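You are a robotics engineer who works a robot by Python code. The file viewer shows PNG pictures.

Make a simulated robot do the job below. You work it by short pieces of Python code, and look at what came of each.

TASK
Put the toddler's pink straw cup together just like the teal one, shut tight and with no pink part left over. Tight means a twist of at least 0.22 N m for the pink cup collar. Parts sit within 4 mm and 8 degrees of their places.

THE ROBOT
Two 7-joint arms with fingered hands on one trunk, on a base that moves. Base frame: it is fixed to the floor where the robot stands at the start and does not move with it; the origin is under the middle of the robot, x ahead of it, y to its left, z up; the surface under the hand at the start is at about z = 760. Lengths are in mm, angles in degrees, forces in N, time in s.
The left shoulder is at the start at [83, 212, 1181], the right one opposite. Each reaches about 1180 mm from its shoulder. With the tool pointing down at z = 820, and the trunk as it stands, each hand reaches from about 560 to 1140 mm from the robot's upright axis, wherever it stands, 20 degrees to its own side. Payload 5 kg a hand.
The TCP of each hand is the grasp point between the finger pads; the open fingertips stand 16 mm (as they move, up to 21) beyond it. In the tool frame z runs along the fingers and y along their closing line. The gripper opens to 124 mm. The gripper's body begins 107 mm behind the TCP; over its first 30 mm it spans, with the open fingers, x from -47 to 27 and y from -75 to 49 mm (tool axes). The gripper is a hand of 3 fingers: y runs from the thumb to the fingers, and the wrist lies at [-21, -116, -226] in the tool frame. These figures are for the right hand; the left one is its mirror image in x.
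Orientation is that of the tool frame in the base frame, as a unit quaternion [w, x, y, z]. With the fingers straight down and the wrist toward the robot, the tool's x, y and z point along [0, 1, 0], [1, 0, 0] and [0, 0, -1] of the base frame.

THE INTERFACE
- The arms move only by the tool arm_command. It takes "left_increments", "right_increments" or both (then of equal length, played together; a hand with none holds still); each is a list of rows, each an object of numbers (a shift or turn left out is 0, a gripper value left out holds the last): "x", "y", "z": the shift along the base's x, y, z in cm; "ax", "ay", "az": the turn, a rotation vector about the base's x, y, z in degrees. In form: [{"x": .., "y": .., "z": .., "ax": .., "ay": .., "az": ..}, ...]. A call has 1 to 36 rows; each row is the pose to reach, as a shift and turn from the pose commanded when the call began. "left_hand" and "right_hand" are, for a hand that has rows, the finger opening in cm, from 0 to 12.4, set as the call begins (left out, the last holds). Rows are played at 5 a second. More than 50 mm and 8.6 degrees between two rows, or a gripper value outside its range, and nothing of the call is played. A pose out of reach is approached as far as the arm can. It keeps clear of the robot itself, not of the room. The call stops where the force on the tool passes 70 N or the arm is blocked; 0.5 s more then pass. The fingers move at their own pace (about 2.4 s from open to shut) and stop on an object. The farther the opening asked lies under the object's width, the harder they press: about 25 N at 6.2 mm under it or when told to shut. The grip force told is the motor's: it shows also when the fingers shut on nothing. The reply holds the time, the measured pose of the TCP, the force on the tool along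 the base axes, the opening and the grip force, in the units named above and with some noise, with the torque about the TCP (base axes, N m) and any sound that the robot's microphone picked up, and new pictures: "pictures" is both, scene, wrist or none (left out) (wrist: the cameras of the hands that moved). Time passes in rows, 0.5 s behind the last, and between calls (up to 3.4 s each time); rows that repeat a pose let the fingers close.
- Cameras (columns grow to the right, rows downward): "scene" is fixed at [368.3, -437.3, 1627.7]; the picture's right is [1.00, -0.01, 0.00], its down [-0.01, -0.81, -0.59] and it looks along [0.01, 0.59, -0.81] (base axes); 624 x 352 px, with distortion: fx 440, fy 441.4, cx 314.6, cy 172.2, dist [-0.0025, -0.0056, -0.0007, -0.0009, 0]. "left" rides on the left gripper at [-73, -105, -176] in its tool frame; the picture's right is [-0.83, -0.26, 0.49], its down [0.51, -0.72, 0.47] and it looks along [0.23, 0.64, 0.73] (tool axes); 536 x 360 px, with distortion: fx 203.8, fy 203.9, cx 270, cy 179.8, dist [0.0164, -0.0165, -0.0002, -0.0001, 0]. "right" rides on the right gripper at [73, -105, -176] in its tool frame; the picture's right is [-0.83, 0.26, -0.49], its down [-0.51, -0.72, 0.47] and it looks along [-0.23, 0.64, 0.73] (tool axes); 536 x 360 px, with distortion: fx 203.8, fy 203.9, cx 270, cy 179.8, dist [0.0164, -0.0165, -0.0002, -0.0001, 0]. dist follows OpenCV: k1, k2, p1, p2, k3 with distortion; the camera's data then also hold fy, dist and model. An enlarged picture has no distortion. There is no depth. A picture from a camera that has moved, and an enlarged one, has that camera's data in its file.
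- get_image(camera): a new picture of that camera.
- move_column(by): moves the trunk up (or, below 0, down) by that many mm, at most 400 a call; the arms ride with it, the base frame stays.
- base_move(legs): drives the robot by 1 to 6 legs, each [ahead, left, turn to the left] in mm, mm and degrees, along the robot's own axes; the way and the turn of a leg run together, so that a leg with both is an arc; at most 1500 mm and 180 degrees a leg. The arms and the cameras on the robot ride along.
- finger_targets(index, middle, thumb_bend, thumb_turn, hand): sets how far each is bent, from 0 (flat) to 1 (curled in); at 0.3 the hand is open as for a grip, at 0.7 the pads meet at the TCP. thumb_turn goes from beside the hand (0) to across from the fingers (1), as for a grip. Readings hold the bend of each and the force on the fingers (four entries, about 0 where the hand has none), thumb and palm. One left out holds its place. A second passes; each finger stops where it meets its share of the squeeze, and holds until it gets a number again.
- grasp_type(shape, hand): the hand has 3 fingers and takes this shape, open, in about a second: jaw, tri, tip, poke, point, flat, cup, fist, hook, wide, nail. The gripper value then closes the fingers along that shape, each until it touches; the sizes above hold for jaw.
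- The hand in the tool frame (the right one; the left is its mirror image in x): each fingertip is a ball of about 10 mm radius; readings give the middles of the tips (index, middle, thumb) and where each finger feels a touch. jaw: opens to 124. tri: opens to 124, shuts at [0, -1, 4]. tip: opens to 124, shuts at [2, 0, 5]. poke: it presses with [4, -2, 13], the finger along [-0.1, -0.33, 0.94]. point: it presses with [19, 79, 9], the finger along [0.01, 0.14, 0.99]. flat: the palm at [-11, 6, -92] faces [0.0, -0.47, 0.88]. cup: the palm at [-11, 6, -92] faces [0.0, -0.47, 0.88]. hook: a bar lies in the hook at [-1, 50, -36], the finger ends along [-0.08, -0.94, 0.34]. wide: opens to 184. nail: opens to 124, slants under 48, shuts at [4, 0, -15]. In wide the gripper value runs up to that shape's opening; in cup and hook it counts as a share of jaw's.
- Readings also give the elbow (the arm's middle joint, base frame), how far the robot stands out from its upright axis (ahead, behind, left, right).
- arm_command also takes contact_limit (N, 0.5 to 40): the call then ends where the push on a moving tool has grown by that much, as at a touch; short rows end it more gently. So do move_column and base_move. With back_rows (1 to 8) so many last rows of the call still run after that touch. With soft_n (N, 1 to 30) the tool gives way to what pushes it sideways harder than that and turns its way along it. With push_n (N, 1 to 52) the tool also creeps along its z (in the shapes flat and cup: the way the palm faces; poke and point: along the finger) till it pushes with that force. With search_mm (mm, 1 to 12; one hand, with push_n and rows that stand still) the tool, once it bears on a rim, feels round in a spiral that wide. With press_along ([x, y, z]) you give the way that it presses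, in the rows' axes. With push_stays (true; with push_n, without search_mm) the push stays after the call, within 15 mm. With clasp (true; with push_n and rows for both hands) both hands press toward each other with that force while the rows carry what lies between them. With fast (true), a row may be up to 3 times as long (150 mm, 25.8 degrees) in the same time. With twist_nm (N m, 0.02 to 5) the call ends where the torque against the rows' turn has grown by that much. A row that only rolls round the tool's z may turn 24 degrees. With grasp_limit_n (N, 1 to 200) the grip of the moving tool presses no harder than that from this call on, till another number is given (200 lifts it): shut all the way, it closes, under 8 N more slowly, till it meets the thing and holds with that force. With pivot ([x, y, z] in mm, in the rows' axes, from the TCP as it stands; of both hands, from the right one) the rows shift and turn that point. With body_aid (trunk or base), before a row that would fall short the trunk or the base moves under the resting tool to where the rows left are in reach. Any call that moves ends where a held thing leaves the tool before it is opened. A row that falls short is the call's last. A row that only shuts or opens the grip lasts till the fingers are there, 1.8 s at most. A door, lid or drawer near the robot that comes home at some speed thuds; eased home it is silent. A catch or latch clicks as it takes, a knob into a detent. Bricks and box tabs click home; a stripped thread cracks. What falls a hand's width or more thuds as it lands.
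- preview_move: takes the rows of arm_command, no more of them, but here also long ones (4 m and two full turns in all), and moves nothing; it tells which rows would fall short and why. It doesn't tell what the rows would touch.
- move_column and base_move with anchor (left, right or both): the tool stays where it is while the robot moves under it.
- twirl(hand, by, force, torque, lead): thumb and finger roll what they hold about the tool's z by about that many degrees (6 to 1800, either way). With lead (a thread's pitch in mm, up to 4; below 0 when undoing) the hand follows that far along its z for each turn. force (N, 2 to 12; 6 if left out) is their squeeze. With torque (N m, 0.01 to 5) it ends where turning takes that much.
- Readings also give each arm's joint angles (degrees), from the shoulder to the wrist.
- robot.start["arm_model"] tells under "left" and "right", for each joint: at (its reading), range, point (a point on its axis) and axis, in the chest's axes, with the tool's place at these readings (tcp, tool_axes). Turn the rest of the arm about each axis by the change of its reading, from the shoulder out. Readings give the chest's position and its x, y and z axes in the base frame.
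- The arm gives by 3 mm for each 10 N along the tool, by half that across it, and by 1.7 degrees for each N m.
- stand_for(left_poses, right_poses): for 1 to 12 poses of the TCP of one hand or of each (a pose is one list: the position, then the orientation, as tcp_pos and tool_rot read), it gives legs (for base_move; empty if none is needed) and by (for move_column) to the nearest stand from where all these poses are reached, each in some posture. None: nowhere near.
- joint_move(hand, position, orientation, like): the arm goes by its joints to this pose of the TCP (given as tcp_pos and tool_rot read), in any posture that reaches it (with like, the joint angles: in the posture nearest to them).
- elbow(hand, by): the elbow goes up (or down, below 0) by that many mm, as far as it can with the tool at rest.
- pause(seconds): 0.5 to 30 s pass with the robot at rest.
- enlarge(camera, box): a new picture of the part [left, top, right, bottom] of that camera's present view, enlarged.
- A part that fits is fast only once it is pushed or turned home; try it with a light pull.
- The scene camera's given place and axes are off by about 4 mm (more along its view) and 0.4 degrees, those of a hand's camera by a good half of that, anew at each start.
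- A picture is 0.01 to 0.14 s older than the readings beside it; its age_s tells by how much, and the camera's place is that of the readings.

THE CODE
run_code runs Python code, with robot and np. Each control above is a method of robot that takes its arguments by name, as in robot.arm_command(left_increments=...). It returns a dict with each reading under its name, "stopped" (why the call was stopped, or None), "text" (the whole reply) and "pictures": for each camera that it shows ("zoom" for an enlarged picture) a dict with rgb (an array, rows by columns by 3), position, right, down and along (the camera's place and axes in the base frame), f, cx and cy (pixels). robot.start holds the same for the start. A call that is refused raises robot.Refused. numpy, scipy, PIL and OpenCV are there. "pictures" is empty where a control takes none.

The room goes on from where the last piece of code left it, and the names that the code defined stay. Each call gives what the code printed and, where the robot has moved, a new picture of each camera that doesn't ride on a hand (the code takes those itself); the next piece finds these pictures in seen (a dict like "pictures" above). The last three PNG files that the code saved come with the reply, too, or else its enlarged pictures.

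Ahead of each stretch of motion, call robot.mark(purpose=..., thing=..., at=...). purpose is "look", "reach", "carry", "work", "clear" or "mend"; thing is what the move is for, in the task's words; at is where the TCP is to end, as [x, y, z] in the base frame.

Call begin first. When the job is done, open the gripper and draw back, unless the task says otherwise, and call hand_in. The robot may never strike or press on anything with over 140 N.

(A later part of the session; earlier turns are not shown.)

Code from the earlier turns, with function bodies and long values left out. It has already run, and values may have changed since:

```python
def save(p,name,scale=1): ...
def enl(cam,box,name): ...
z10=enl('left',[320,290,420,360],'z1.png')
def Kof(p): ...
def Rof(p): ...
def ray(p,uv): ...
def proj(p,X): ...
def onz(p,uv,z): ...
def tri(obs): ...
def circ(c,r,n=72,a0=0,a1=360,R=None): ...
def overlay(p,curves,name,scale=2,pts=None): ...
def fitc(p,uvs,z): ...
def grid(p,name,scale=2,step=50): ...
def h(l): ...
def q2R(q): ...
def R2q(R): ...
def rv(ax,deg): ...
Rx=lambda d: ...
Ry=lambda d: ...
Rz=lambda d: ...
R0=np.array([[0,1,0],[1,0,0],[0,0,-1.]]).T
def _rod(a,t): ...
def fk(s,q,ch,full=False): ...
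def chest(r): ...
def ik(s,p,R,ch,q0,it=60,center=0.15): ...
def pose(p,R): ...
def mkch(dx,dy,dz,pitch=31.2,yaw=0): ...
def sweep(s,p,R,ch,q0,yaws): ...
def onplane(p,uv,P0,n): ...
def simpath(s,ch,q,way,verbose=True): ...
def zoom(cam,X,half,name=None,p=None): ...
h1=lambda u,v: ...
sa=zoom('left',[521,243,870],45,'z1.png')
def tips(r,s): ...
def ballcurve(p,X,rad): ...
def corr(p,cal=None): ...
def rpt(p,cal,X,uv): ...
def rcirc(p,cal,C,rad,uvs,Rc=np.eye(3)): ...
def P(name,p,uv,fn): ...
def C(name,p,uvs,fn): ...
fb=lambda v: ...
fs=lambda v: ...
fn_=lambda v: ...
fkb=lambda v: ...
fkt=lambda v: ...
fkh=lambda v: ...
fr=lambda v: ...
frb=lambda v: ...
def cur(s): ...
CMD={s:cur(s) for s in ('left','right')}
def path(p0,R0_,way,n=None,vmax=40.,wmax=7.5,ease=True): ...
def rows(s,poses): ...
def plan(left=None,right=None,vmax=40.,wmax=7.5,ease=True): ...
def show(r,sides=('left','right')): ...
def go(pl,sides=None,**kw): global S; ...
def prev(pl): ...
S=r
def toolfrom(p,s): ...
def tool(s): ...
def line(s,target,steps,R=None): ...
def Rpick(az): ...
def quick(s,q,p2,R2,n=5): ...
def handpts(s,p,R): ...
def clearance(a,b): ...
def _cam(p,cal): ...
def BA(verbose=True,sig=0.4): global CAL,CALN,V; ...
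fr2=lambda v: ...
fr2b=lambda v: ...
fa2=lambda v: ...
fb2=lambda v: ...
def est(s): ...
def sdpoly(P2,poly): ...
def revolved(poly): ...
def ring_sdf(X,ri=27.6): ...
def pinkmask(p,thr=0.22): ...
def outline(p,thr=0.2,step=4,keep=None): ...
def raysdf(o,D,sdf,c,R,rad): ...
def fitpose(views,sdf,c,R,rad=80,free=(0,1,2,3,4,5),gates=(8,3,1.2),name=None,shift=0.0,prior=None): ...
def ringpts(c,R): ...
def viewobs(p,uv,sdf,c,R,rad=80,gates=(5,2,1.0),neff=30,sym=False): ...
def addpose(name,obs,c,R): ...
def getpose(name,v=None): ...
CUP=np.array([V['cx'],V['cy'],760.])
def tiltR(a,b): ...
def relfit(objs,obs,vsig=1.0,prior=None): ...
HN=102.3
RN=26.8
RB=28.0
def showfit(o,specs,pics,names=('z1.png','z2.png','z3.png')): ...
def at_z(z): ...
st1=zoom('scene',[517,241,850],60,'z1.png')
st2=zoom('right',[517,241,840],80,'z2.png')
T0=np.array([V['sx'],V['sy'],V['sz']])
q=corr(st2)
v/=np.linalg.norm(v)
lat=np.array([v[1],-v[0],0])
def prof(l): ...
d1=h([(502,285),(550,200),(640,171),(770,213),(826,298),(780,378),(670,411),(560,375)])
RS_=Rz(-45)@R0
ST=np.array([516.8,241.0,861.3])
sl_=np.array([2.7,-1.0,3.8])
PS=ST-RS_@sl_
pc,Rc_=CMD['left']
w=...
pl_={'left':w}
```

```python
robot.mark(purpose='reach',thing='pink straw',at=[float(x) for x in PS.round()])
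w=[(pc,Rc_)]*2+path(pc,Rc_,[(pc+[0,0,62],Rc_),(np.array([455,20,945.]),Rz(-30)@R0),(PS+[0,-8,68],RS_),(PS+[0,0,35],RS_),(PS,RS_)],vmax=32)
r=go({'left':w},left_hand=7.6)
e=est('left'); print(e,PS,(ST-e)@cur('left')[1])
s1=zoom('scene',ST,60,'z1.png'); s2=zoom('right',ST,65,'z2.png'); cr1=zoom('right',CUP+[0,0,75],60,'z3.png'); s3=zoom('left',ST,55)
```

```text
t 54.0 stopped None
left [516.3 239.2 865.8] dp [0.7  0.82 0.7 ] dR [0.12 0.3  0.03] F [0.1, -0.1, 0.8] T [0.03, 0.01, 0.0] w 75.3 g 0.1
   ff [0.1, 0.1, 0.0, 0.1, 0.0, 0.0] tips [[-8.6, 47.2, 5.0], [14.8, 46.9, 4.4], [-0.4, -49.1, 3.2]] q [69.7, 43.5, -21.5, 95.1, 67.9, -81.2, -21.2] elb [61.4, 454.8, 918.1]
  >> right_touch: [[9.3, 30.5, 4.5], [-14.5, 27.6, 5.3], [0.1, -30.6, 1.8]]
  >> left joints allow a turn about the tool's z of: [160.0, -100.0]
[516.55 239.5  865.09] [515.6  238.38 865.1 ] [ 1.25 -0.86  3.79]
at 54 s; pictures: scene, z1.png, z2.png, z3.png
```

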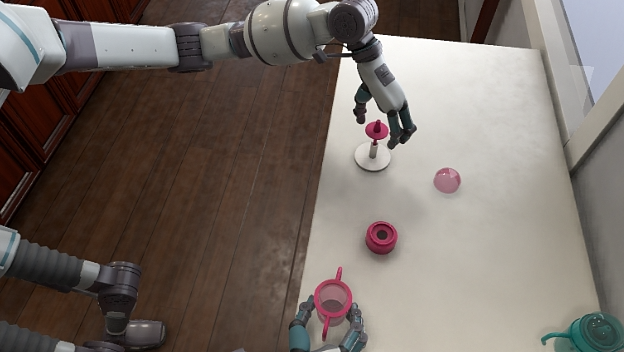

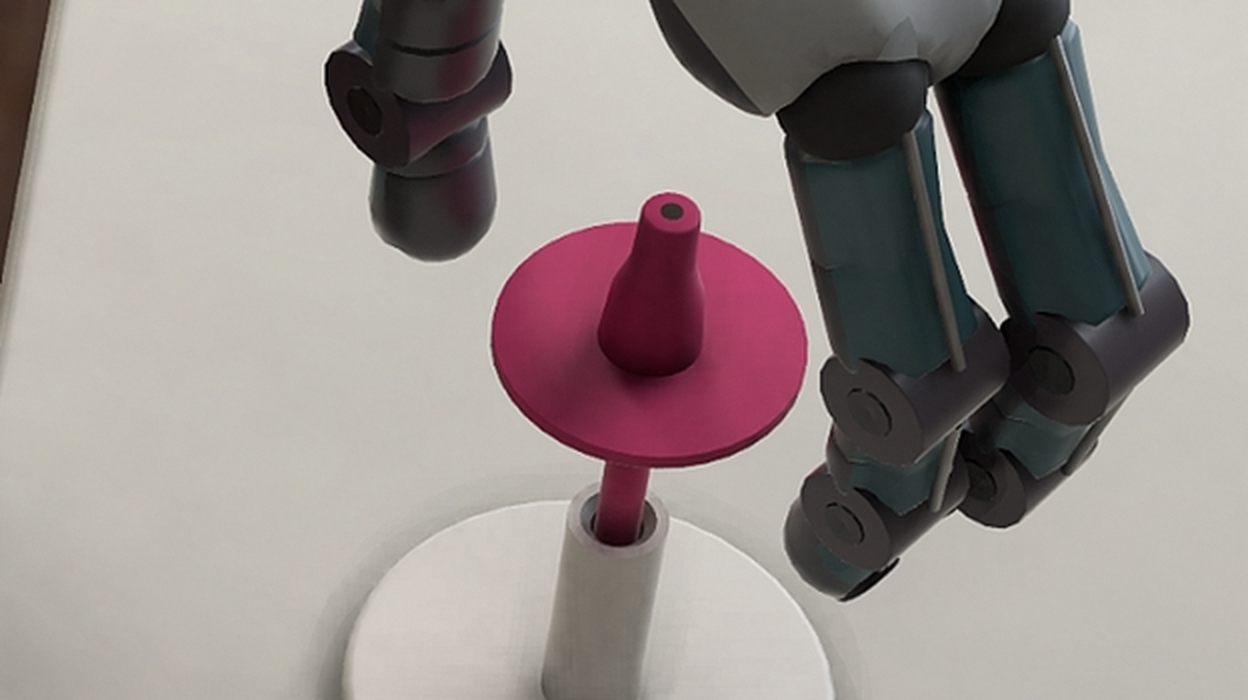

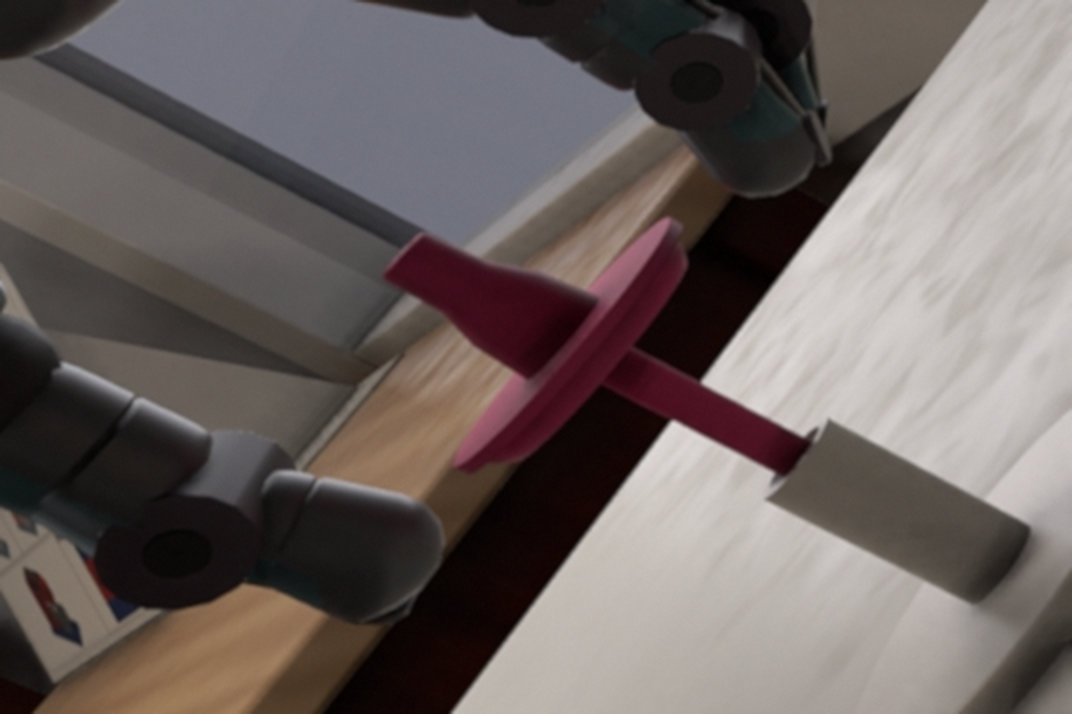

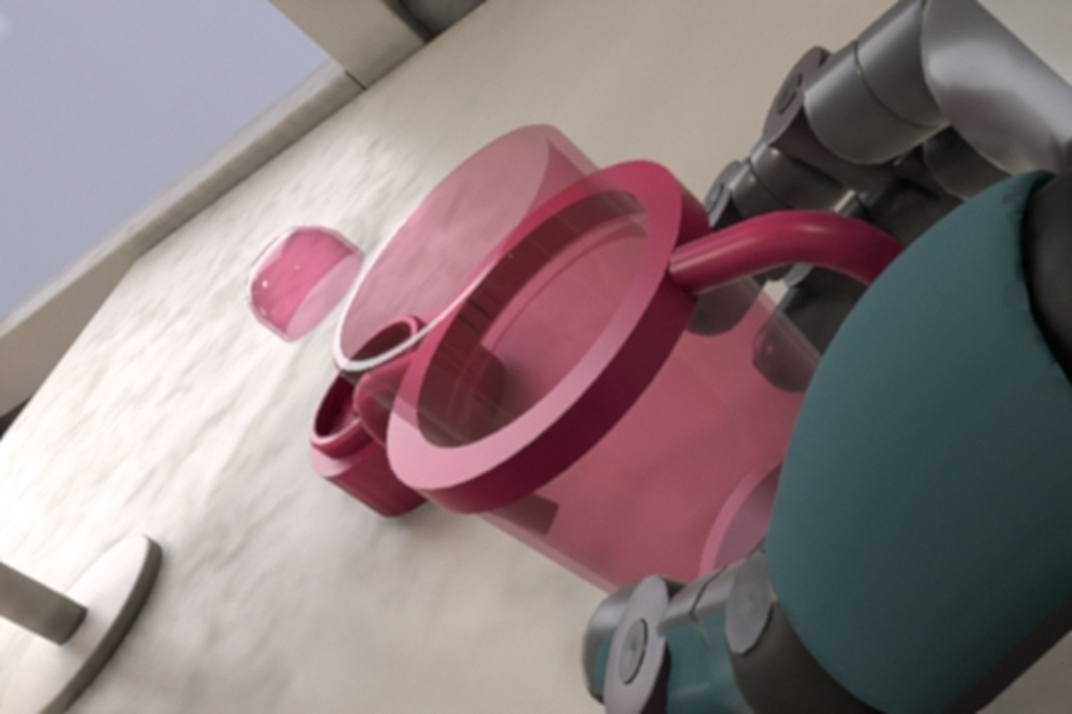

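```python
q=corr(s2); T=np.array(S['left_fingertips'])@cur('left')[1].T+e
print(T)
print('idx',onplane(q,h1(756,140),T[0],v),'thumb',onplane(q,h1(380,558),T[2],v))
print('disc',onplane(q,h([(674,221),(461,465)]),ST,v))
overlay(q,[ballcurve(q,X,9.5) for X in T]+[circ(ST,26.6)],'z2.png')
```

```text
[[543.84 200.07 859.86]
 [560.17 216.83 860.41]
 [481.51 273.93 862.14]]
idx [[545.78 199.09 861.13]] thumb [[482.58 273.39 859.36]]
disc [[540.75 228.96 860.26]
 [493.87 252.52 860.66]]
at 54 s; pictures: z2.png
```

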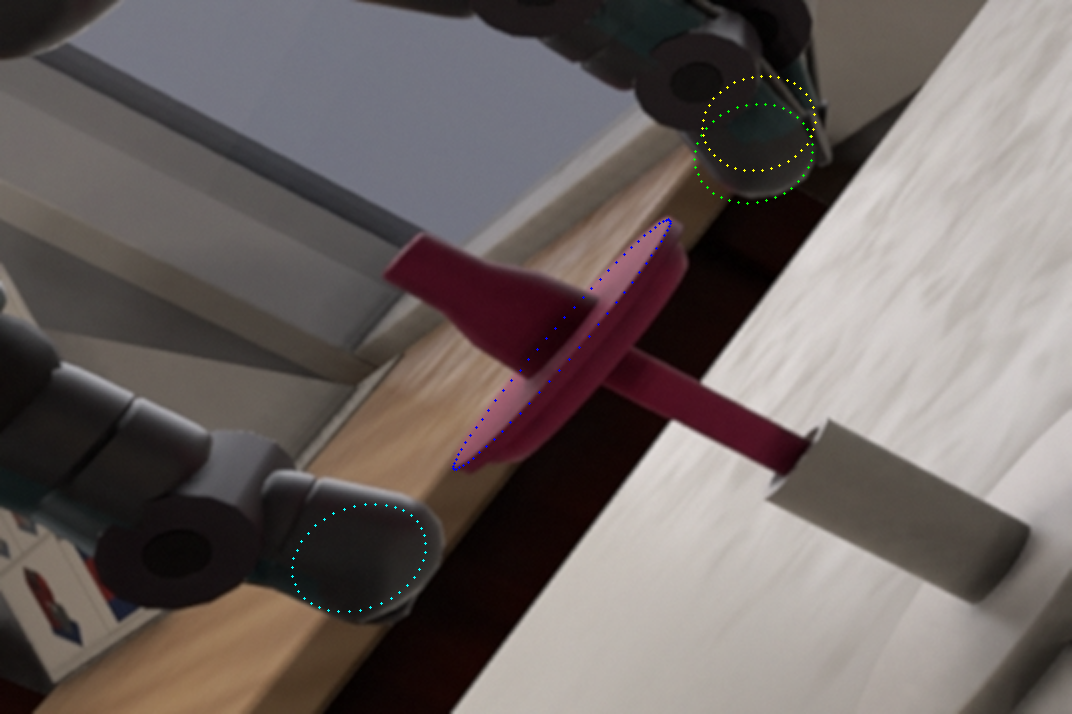

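```python
r=go({'left':[CMD['left']]*2},left_hand=0.0,grasp_limit_n=10)
s1=zoom('scene',ST+[0,0,-20],70,'z1.png'); s2=zoom('right',ST+[0,0,-20],75,'z2.png')
```

```text
t 55.9 stopped None
left [516.4 239.1 866.2] dp [0.8  0.72 1.1 ] dR [0.17 0.19 0.03] F [-0.3, 0.2, 0.4] T [0.0, -0.01, 0.0] w 46.1 g 10.5
   ff [5.6, 3.0, 0.0, 0.1, 8.4, 0.0] tips [[-9.4, 31.7, 5.0], [14.9, 30.9, 5.0], [0.4, -35.4, 2.8]] q [69.7, 43.5, -21.5, 95.1, 67.9, -81.2, -21.2] elb [61.4, 454.8, 918.1]
  >> left_mean force: [-0.07, -0.02, 0.01]
  >> left_touch: [[-7.3, 24.8, 5.3], [12.1, 24.2, 5.1], [1.8, -27.0, 4.7]]
  >> right_mean force: [0.23, -0.02, 0.1]
  >> right_touch: [[9.0, 29.9, 3.6], [-14.8, 28.6, 5.1], [0.4, -30.1, 2.3]]
  >> left joints allow a turn about the tool's z of: [160.0, -100.0]
at 56 s; pictures: scene, z1.png, z2.png
```

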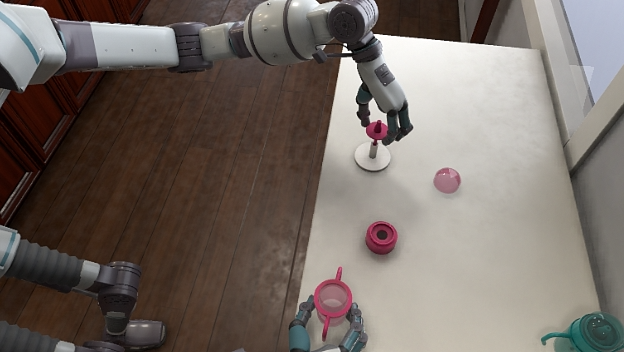

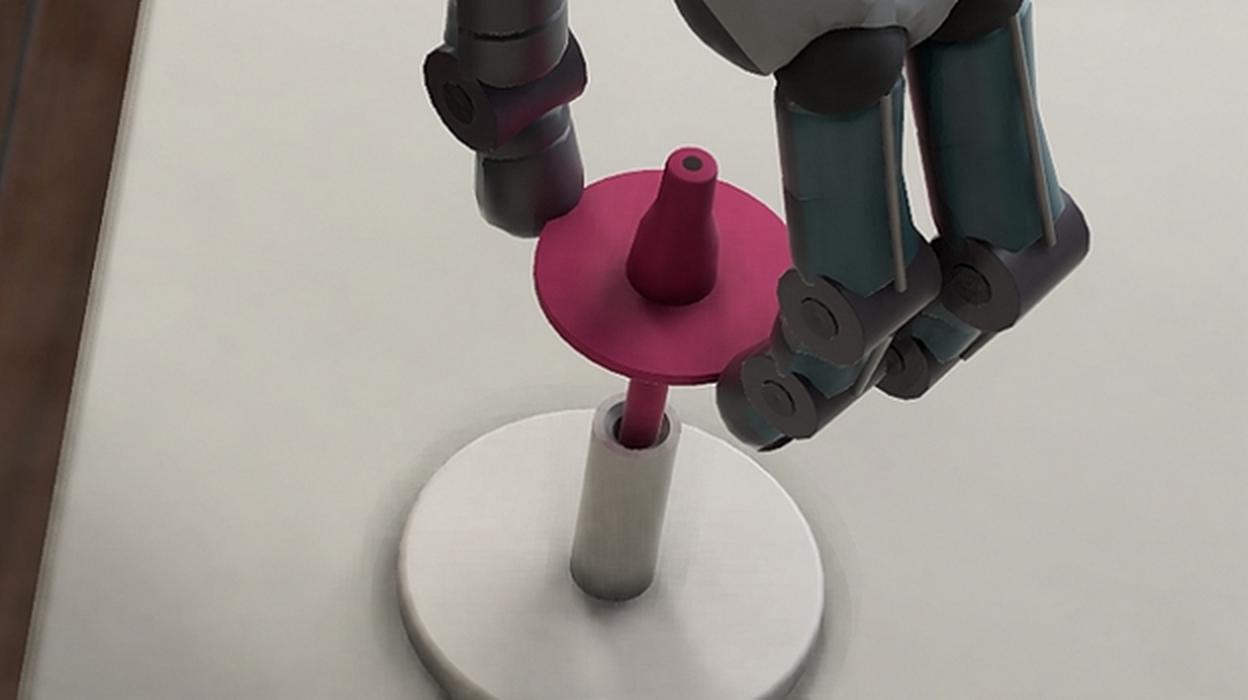

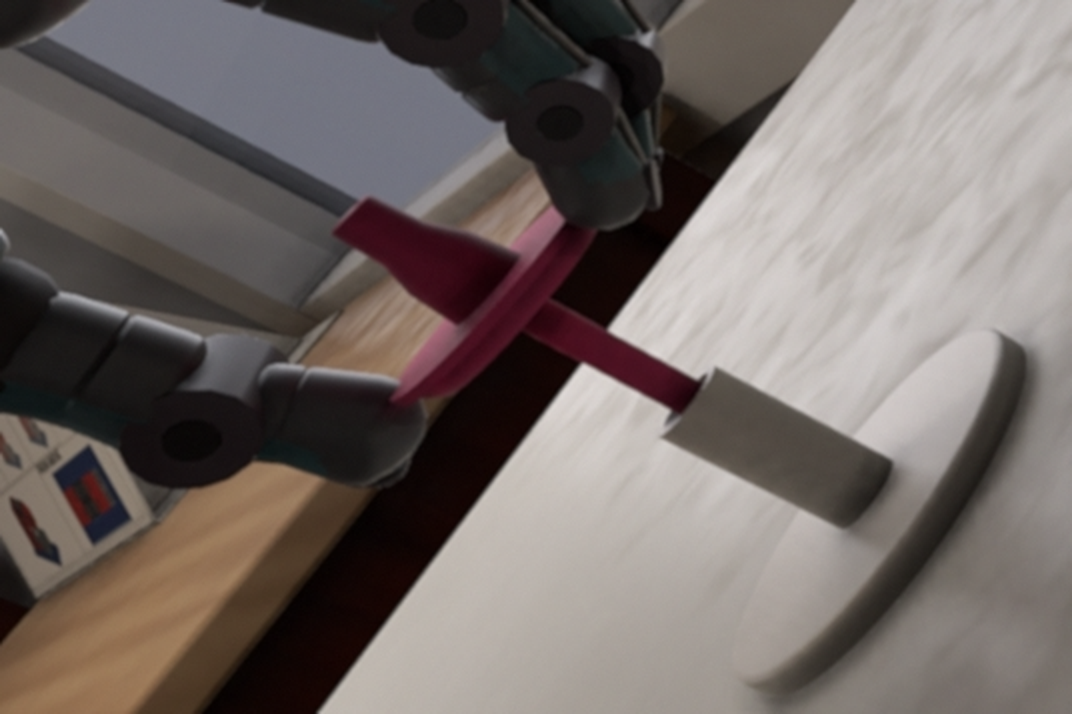

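```python
robot.mark(purpose='carry',thing='pink straw',at=[404,-147,868])
pc,Rc_=CMD['left']
r=go({'left':[(pc+[0,0,z],Rc_) for z in (3,9,18,30,43,56,66)]})
s1=zoom('scene',ST+[0,0,20],90,'z1.png'); s2=zoom('right',ST+[0,0,20],90,'z2.png')
```

```text
t 57.8 stopped None
left [516.5 240.3 931.6] dp [0.9  1.92 0.5 ] dR [0.17 0.19 0.03] F [0.5, 0.5, 0.2] T [0.01, -0.02, 0.01] w 44.9 g 9.9
   ff [7.0, 3.2, 0.0, 0.0, 10.1, 0.0] tips [[-8.4, 30.8, 5.4], [15.9, 30.0, 4.7], [0.0, -36.5, 2.8]] q [74.8, 44.0, -21.1, 96.2, 69.8, -86.3, -18.5] elb [80.9, 460.2, 946.6]
  >> left_touch: [[-7.0, 24.8, 5.2], [11.6, 23.2, 5.0], [0.9, -28.1, 4.5]]
  >> right_touch: [[9.4, 30.0, 4.1], [-15.3, 28.6, 5.4], [-0.4, -31.3, 2.1]]
  >> left joints allow a turn about the tool's z of: [160.0, -180.0]
at 58 s; pictures: scene, z1.png, z2.png
```

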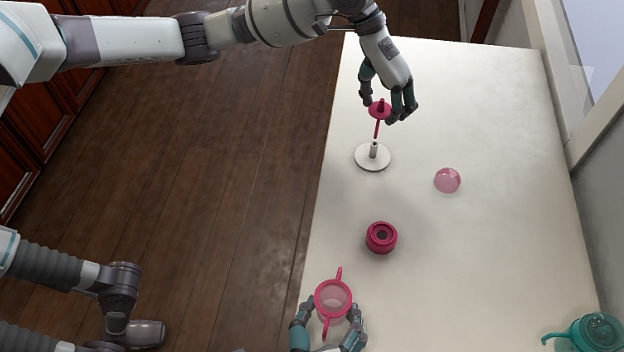

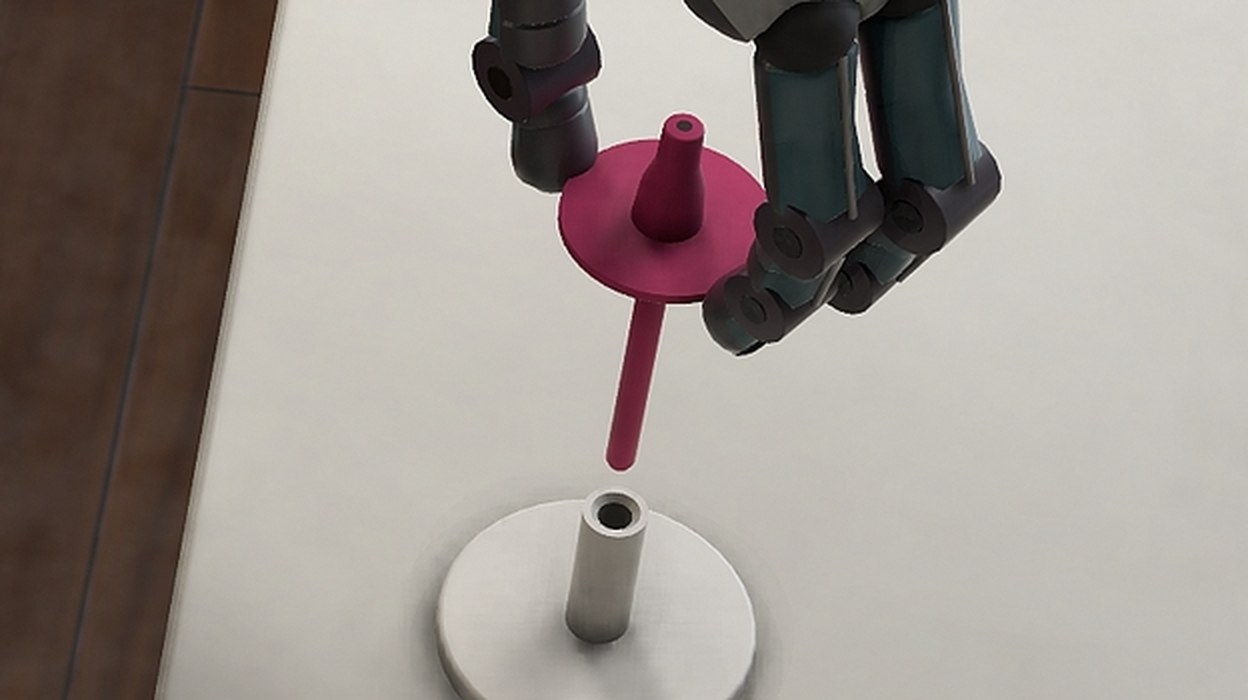

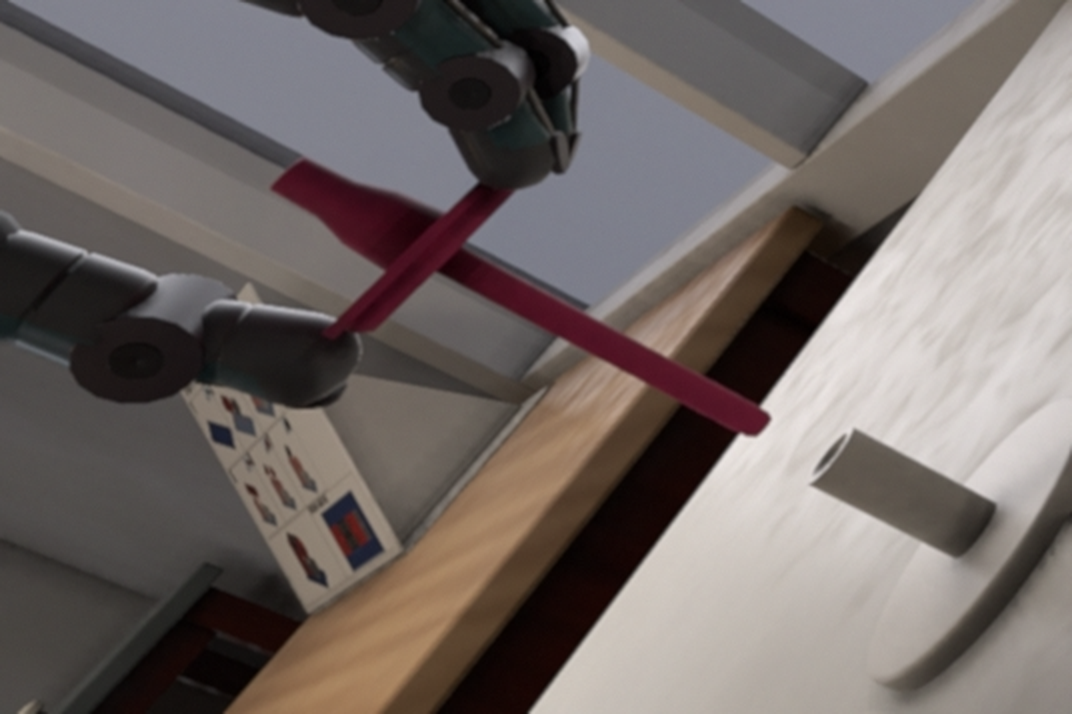

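```python
tipw=tri([(corr(s1),h1(621,462)),(corr(s2),h1(762,423))]); topw=tri([(corr(s1),h1(684,125)),(corr(s2),h1(287,174))])
e=est('left'); RLe=cur('left')[1]; print(tipw,topw,(tipw[0]-e)@RLe,(topw[0]-e)@RLe)
sl_=np.array([1.7,-1.8,4.5])
NECK=np.array([405.3,-143.9,862.3])
Pn=NECK-RS_@sl_
pc,Rc_=CMD['left']
pl_=plan(left=[(pc+[-8,-40,38],RS_),(Pn+[8,40,120],RS_),(Pn+[0,0,112],RS_),(Pn+[0,0,80],RS_),(Pn+[0,0,14],RS_)],vmax=30)
print(np.array([x[0] for x in pl_['left']]).round(0).tolist()); prev(pl_)
```

```text
(array([516.5, 242.3, 833.7]), array([0.5, 0.5])) (array([518. , 242.9, 957.8]), array([0.4, 0.4])) [ 1.61 -1.25 97.61] [  3.05  -1.16 -26.5 ]
[[514.0, 230.0, 942.0], [511.0, 212.0, 962.0], [505.0, 188.0, 971.0], [498.0, 161.0, 974.0], [489.0, 133.0, 977.0], [480.0, 104.0, 980.0], [469.0, 73.0, 982.0], [459.0, 42.0, 984.0], [448.0, 11.0, 985.0], [437.0, -21.0, 986.0], [428.0, -52.0, 986.0], [419.0, -83.0, 987.0], [412.0, -115.0, 986.0], [405.0, -146.0, 980.0], [405.0, -146.0, 950.0], [405.0, -146.0, 918.0], [405.0, -146.0, 893.0], [405.0, -146.0, 881.0]]
every row is in reach
left fingertips at the last pose, as now bent (base frame): [[422.0, -172.0, 876.0], [439.0, -154.0, 876.0], [381.0, -119.0, 878.0]]
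at 58 s; pictures: scene
```

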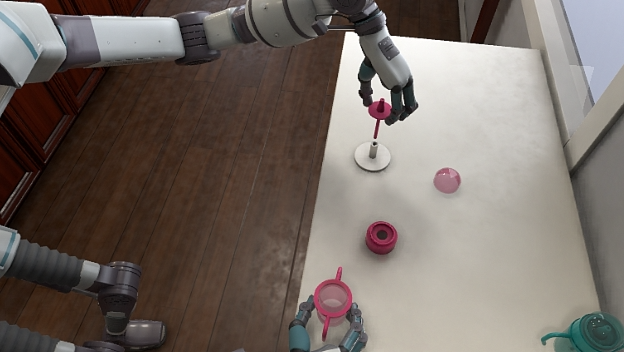

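```python
w=path(pc,Rc_,[(pc+[-8,-40,38],RS_),(Pn+[8,40,120],RS_),(Pn+[0,0,114],RS_)],vmax=34)+path(Pn+[0,0,114],RS_,[(Pn+[0,0,14],RS_)],vmax=22)
r=go({'left':w})
cs1=zoom('scene',NECK,60,'z1.png'); cl1=zoom('left',NECK,55,'z2.png'); cr1=zoom('right',NECK,55,'z3.png')
```

```text
t 62.1 stopped None
left [ 405.8 -143.   880.1] dp [ 0.43  3.37 -0.7 ] dR [0.17 0.19 0.03] F [0.3, 1.0, 0.1] T [-0.01, 0.0, 0.0] w 44.9 g 9.4
   ff [7.0, 3.3, 0.0, 0.0, 9.9, 0.0] tips [[-8.4, 30.8, 5.4], [15.9, 30.0, 4.7], [0.0, -36.5, 2.8]] q [76.7, 20.6, -45.3, 113.3, 43.1, -88.9, 16.8] elb [155.3, 282.2, 878.0]
  >> left_touch: [[-7.4, 23.8, 5.5], [11.6, 23.2, 5.3], [0.9, -28.6, 4.1]]
  >> right_touch: [[8.8, 30.2, 3.8], [-14.7, 28.1, 4.5], [-0.6, -30.8, 2.2]]
  >> left joints allow a turn about the tool's z of: [200.0, -130.0]
at 62 s; pictures: scene, z1.png, z2.png, z3.png
```

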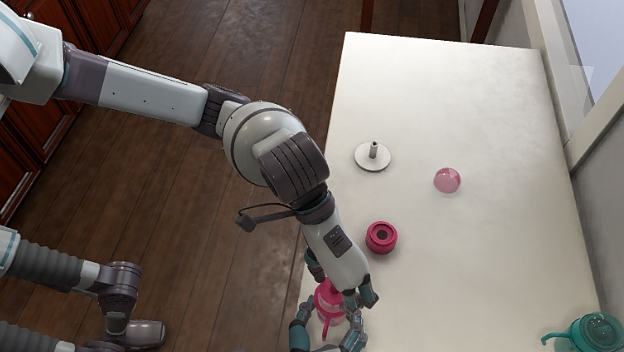

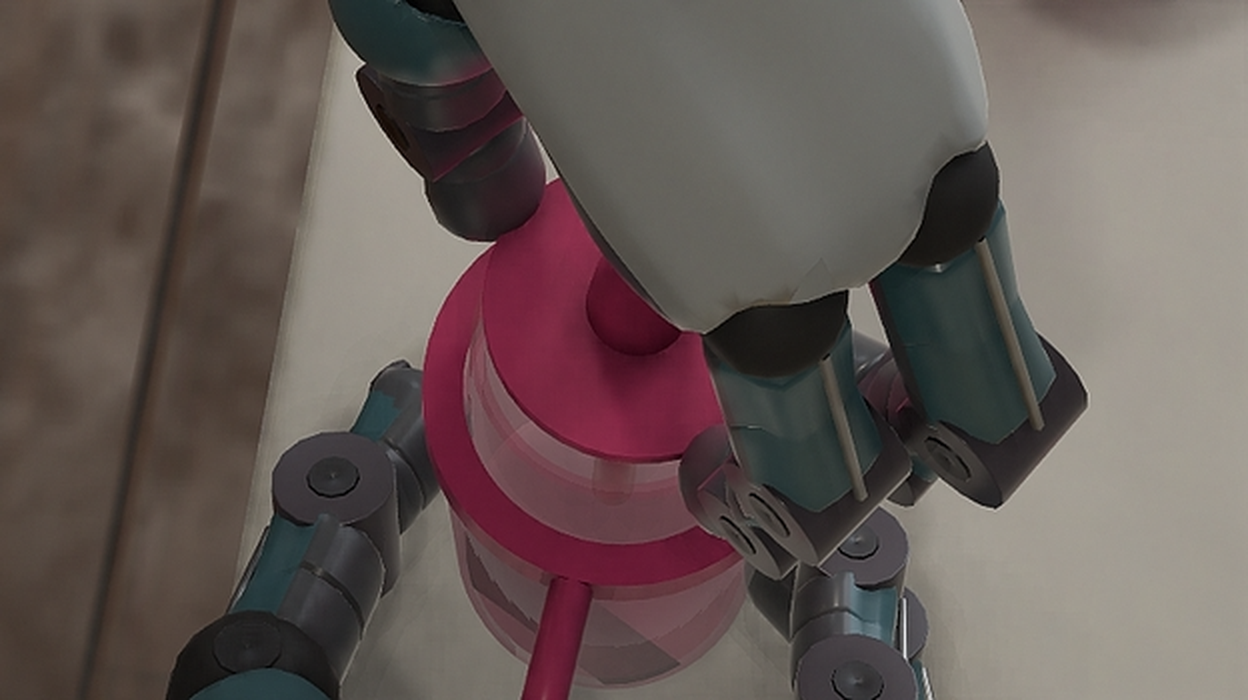

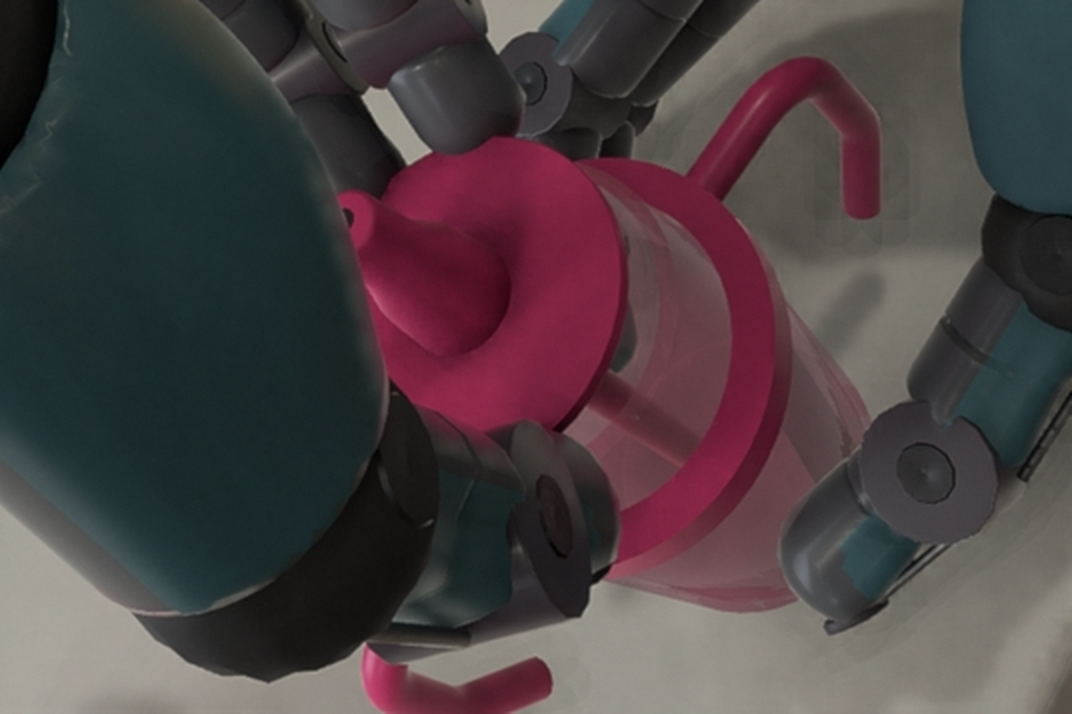

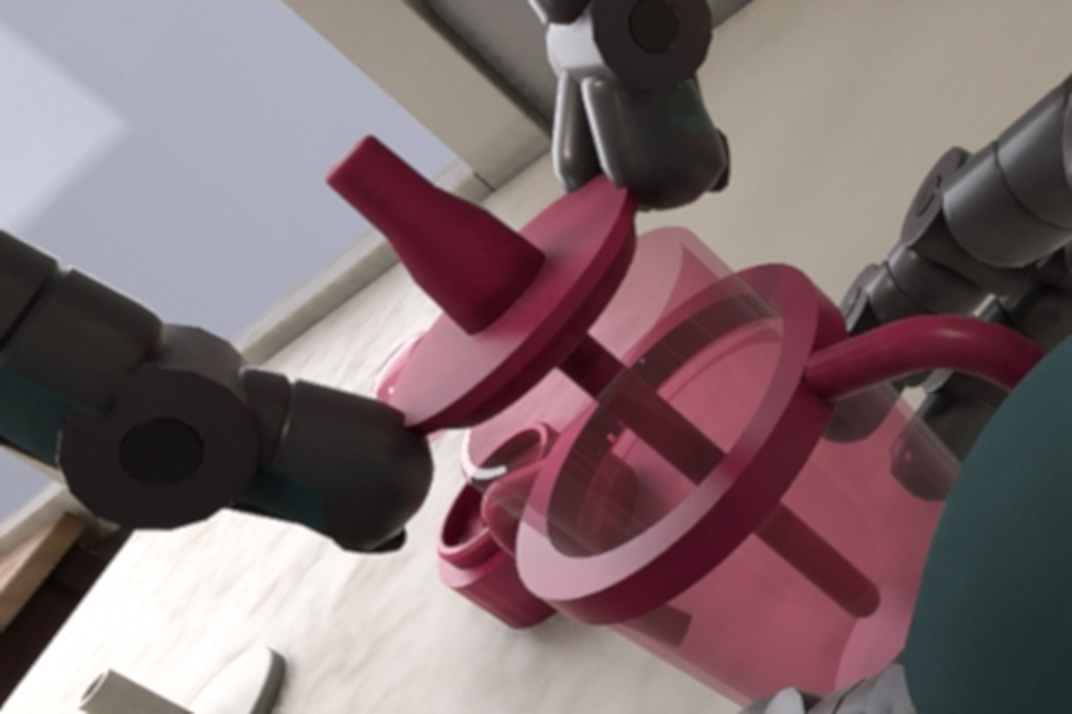

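```python
obs=[(cs1,'disc',1.25,26.6,[(483,305),(495,245),(500,375),(560,433),(635,456),(680,451)]),(cs1,'disc',1.25,8.7,[(587,305),(635,355),(670,340)]),
(cs1,'cup',0,RN,[(466,365)]),(cs1,'ring',3.5,35,[(424,395),(450,295),(470,515),(550,572),(620,585),(700,567)]),(cs1,'cup',-HN,RB,[(610,687),(500,645),(700,652)]),
(cl1,'disc',1.25,26.6,[(500,137),(570,160),(612,215),(621,275),(605,355),(560,420),(400,172)]),(cl1,'disc',31.7,0,[(347,217)]),
(cl1,'ring',3.5,35,[(610,157),(690,180),(755,255),(775,340),(750,440),(690,520),(630,560)]),
(cr1,'disc',1.25,26.6,[(628,190),(612,250),(540,335),(460,398),(410,426),(392,395),(420,342),(600,178)]),(cr1,'disc',31.7,0,[(349,159)]),(cr1,'disc',-93,0,[(868,605)]),
(cr1,'cup',0,RN,[(670,227),(462,455),(480,484),(640,235)]),(cr1,'ring',3.5,35,[(780,263),(815,300),(517,550),(560,601),(545,462)])]
o=relfit({'disc':(NECK+[0,2,13],[5,5,5,5,5]),'cup':(NECK+[0,0,-0.5],[2,2,0.7,.6,.6]),'ring':(NECK+[0,0,-24],[2,2,0.7,.6,.6])},obs)
showfit(o,[('disc',1.25,26.6),('ring',3.5,35),('cup',0,RN),('cup',-HN,RB)],[cs1,cl1,cr1])
```

```text
disc [ 406.87 -142.19  874.04] tilt [1.09 0.49] sd [0.62 0.6  0.47 0.21 0.21]
cup [ 404.29 -145.36  861.84] tilt [0.69 0.06] sd [0.65 0.74 0.47 0.31 0.19]
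ring [ 404.95 -144.47  838.63] tilt [ 0.13 -0.23] sd [0.62 0.6  0.48 0.31 0.42]
view offs [-0.5  0.4  0.1 -0.6 -0.8  1.8  0.8 -0.2 -0.6]
res [('s', 'disc', 1.25, 0.4), ('s', 'disc', 1.25, 0.3), ('s', 'cup', 0, 0.1), ('s', 'ring', 3.5, 0.4), ('s', 'cup', -102.3, 0.2), ('l', 'disc', 1.25, 0.3), ('l', 'disc', 31.7, 0.6), ('l', 'ring', 3.5, 0.4), ('r', 'disc', 1.25, 1.3), ('r', 'disc', 31.7, 0.3), ('r', 'disc', -93, 0.2), ('r', 'cup', 0, 0.3), ('r', 'ring', 3.5, 0.4)]
at 62 s; pictures: z1.png, z2.png, z3.png
```

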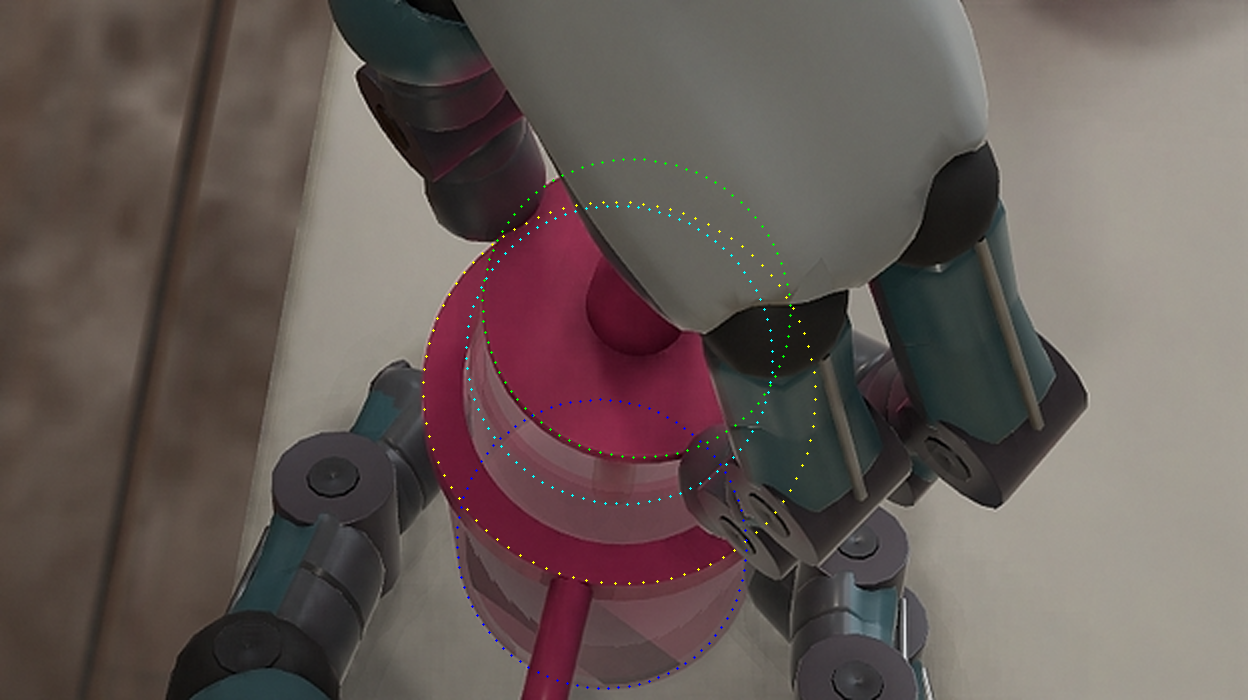

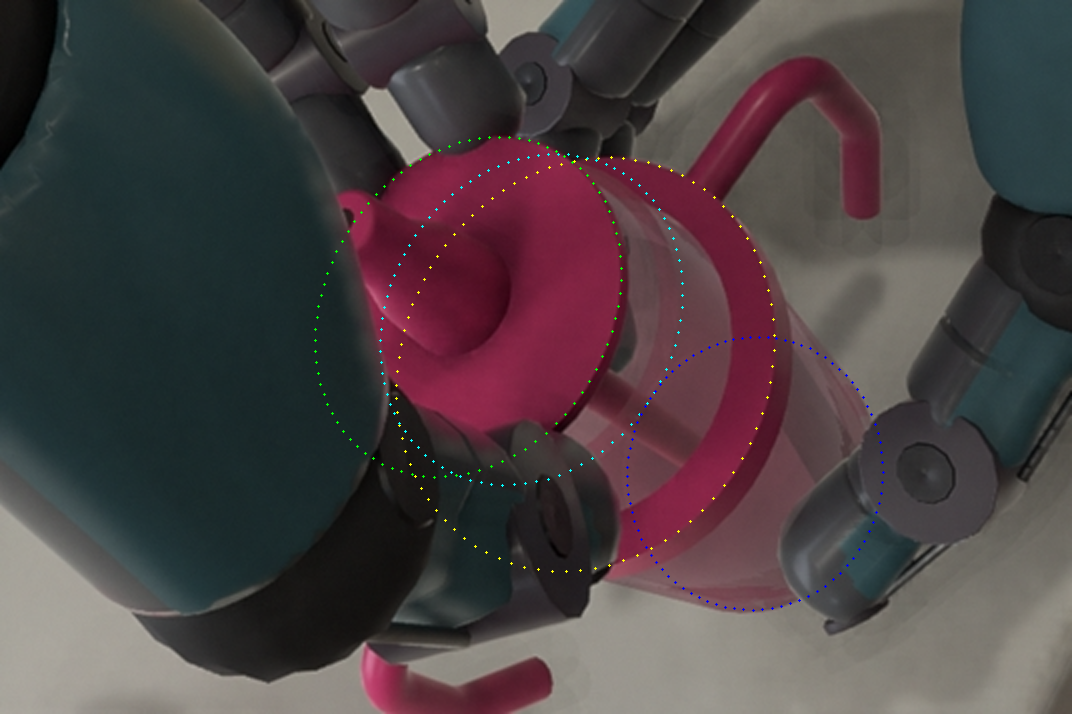

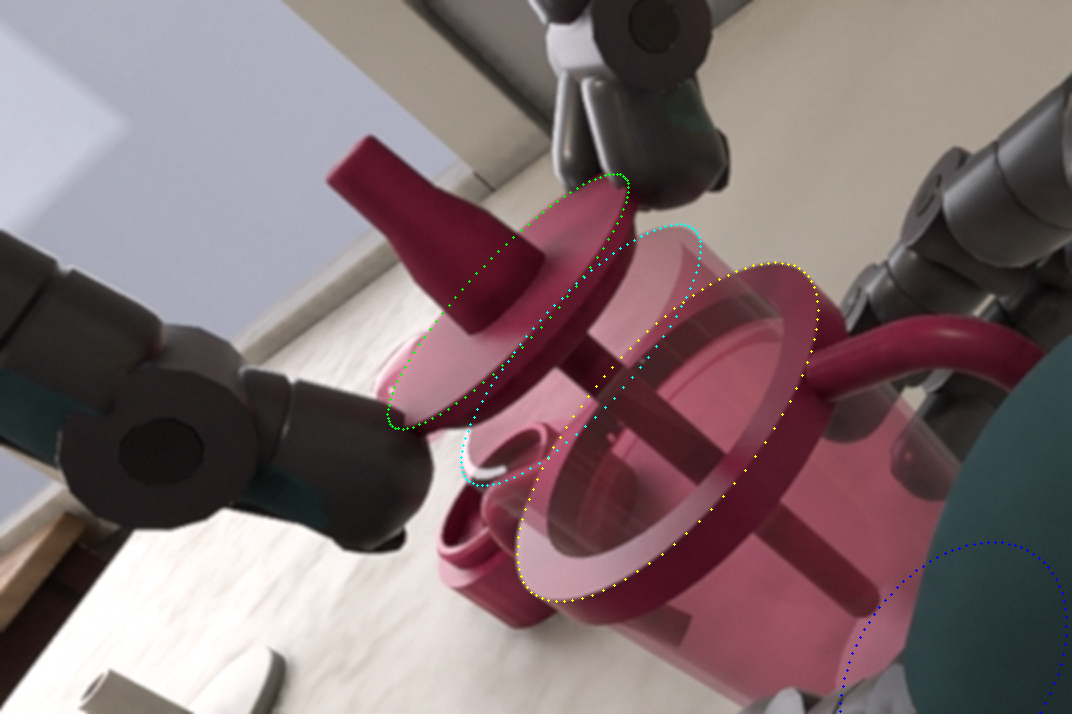

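```python
pc,Rc_=CMD['left']; d=np.array([-2.3,-2.7,0]); z0=874.0
r=go({'left':[(pc+d+[0,0,z-z0],Rc_) for z in (873,871,869,867,865.5,864.5,863.5,862.5,861.5,860.5,859.5)]},contact_limit=3.0,sides=('left','right'))
cs1=zoom('scene',NECK,60,'z1.png'); cl1=zoom('left',NECK,55,'z2.png'); cr1=zoom('right',NECK,55,'z3.png')
```

```text
t 64.8 stopped stopped in row 11 (left hand): the force on the tool changed by as much as was asked; the commanded pose now lies on the row's line, as far along as the tool got
left [ 403.  -147.1  870.3] dp [-0.07  1.97  4.  ] dR [0.06 0.15 0.03] F [0.0, 0.2, 0.6] T [-0.01, 0.02, 0.0] w 44.9 g 9.9
   ff [7.1, 3.2, 0.1, 0.1, 9.7, 0.1] tips [[-8.3, 29.7, 4.5], [15.9, 30.0, 4.7], [0.0, -36.5, 2.8]] q [75.8, 20.5, -45.8, 113.3, 42.2, -88.1, 16.8] elb [150.3, 285.5, 870.6]
right [ 404.  -146.4  796.9] dp [-1.33  1.53  0.77] dR [ 0.11 -0.06 -0.01] F [-0.3, -0.5, 0.1] T [0.0, 0.0, -0.04] w 52.8 g 21.8
   ff [14.0, 8.5, 0.1, 0.0, 22.6, 0.0] tips [[8.5, 35.5, 4.5], [-14.8, 35.3, 4.3], [-0.3, -39.4, 3.0]] q [36.9, 40.9, -28.2, 116.6, -144.5, 22.2, -97.8] elb [-128.4, -580.9, 810.0]
  >> left_touch: [[-7.1, 23.3, 5.2], [11.8, 22.7, 4.8], [1.8, -28.1, 3.6]]
  >> right_touch: [[8.6, 30.3, 3.9], [-14.4, 28.0, 4.6], [-0.6, -32.0, 1.5]]
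  >> left joints allow a turn about the tool's z of: [200.0, -60.0]
  >> stopped in row 11 (left hand): the force on the tool changed by as much as was asked; the commanded pose now lies on the row's line, as far along as the tool got
at 65 s; pictures: scene, z1.png, z2.png, z3.png
```

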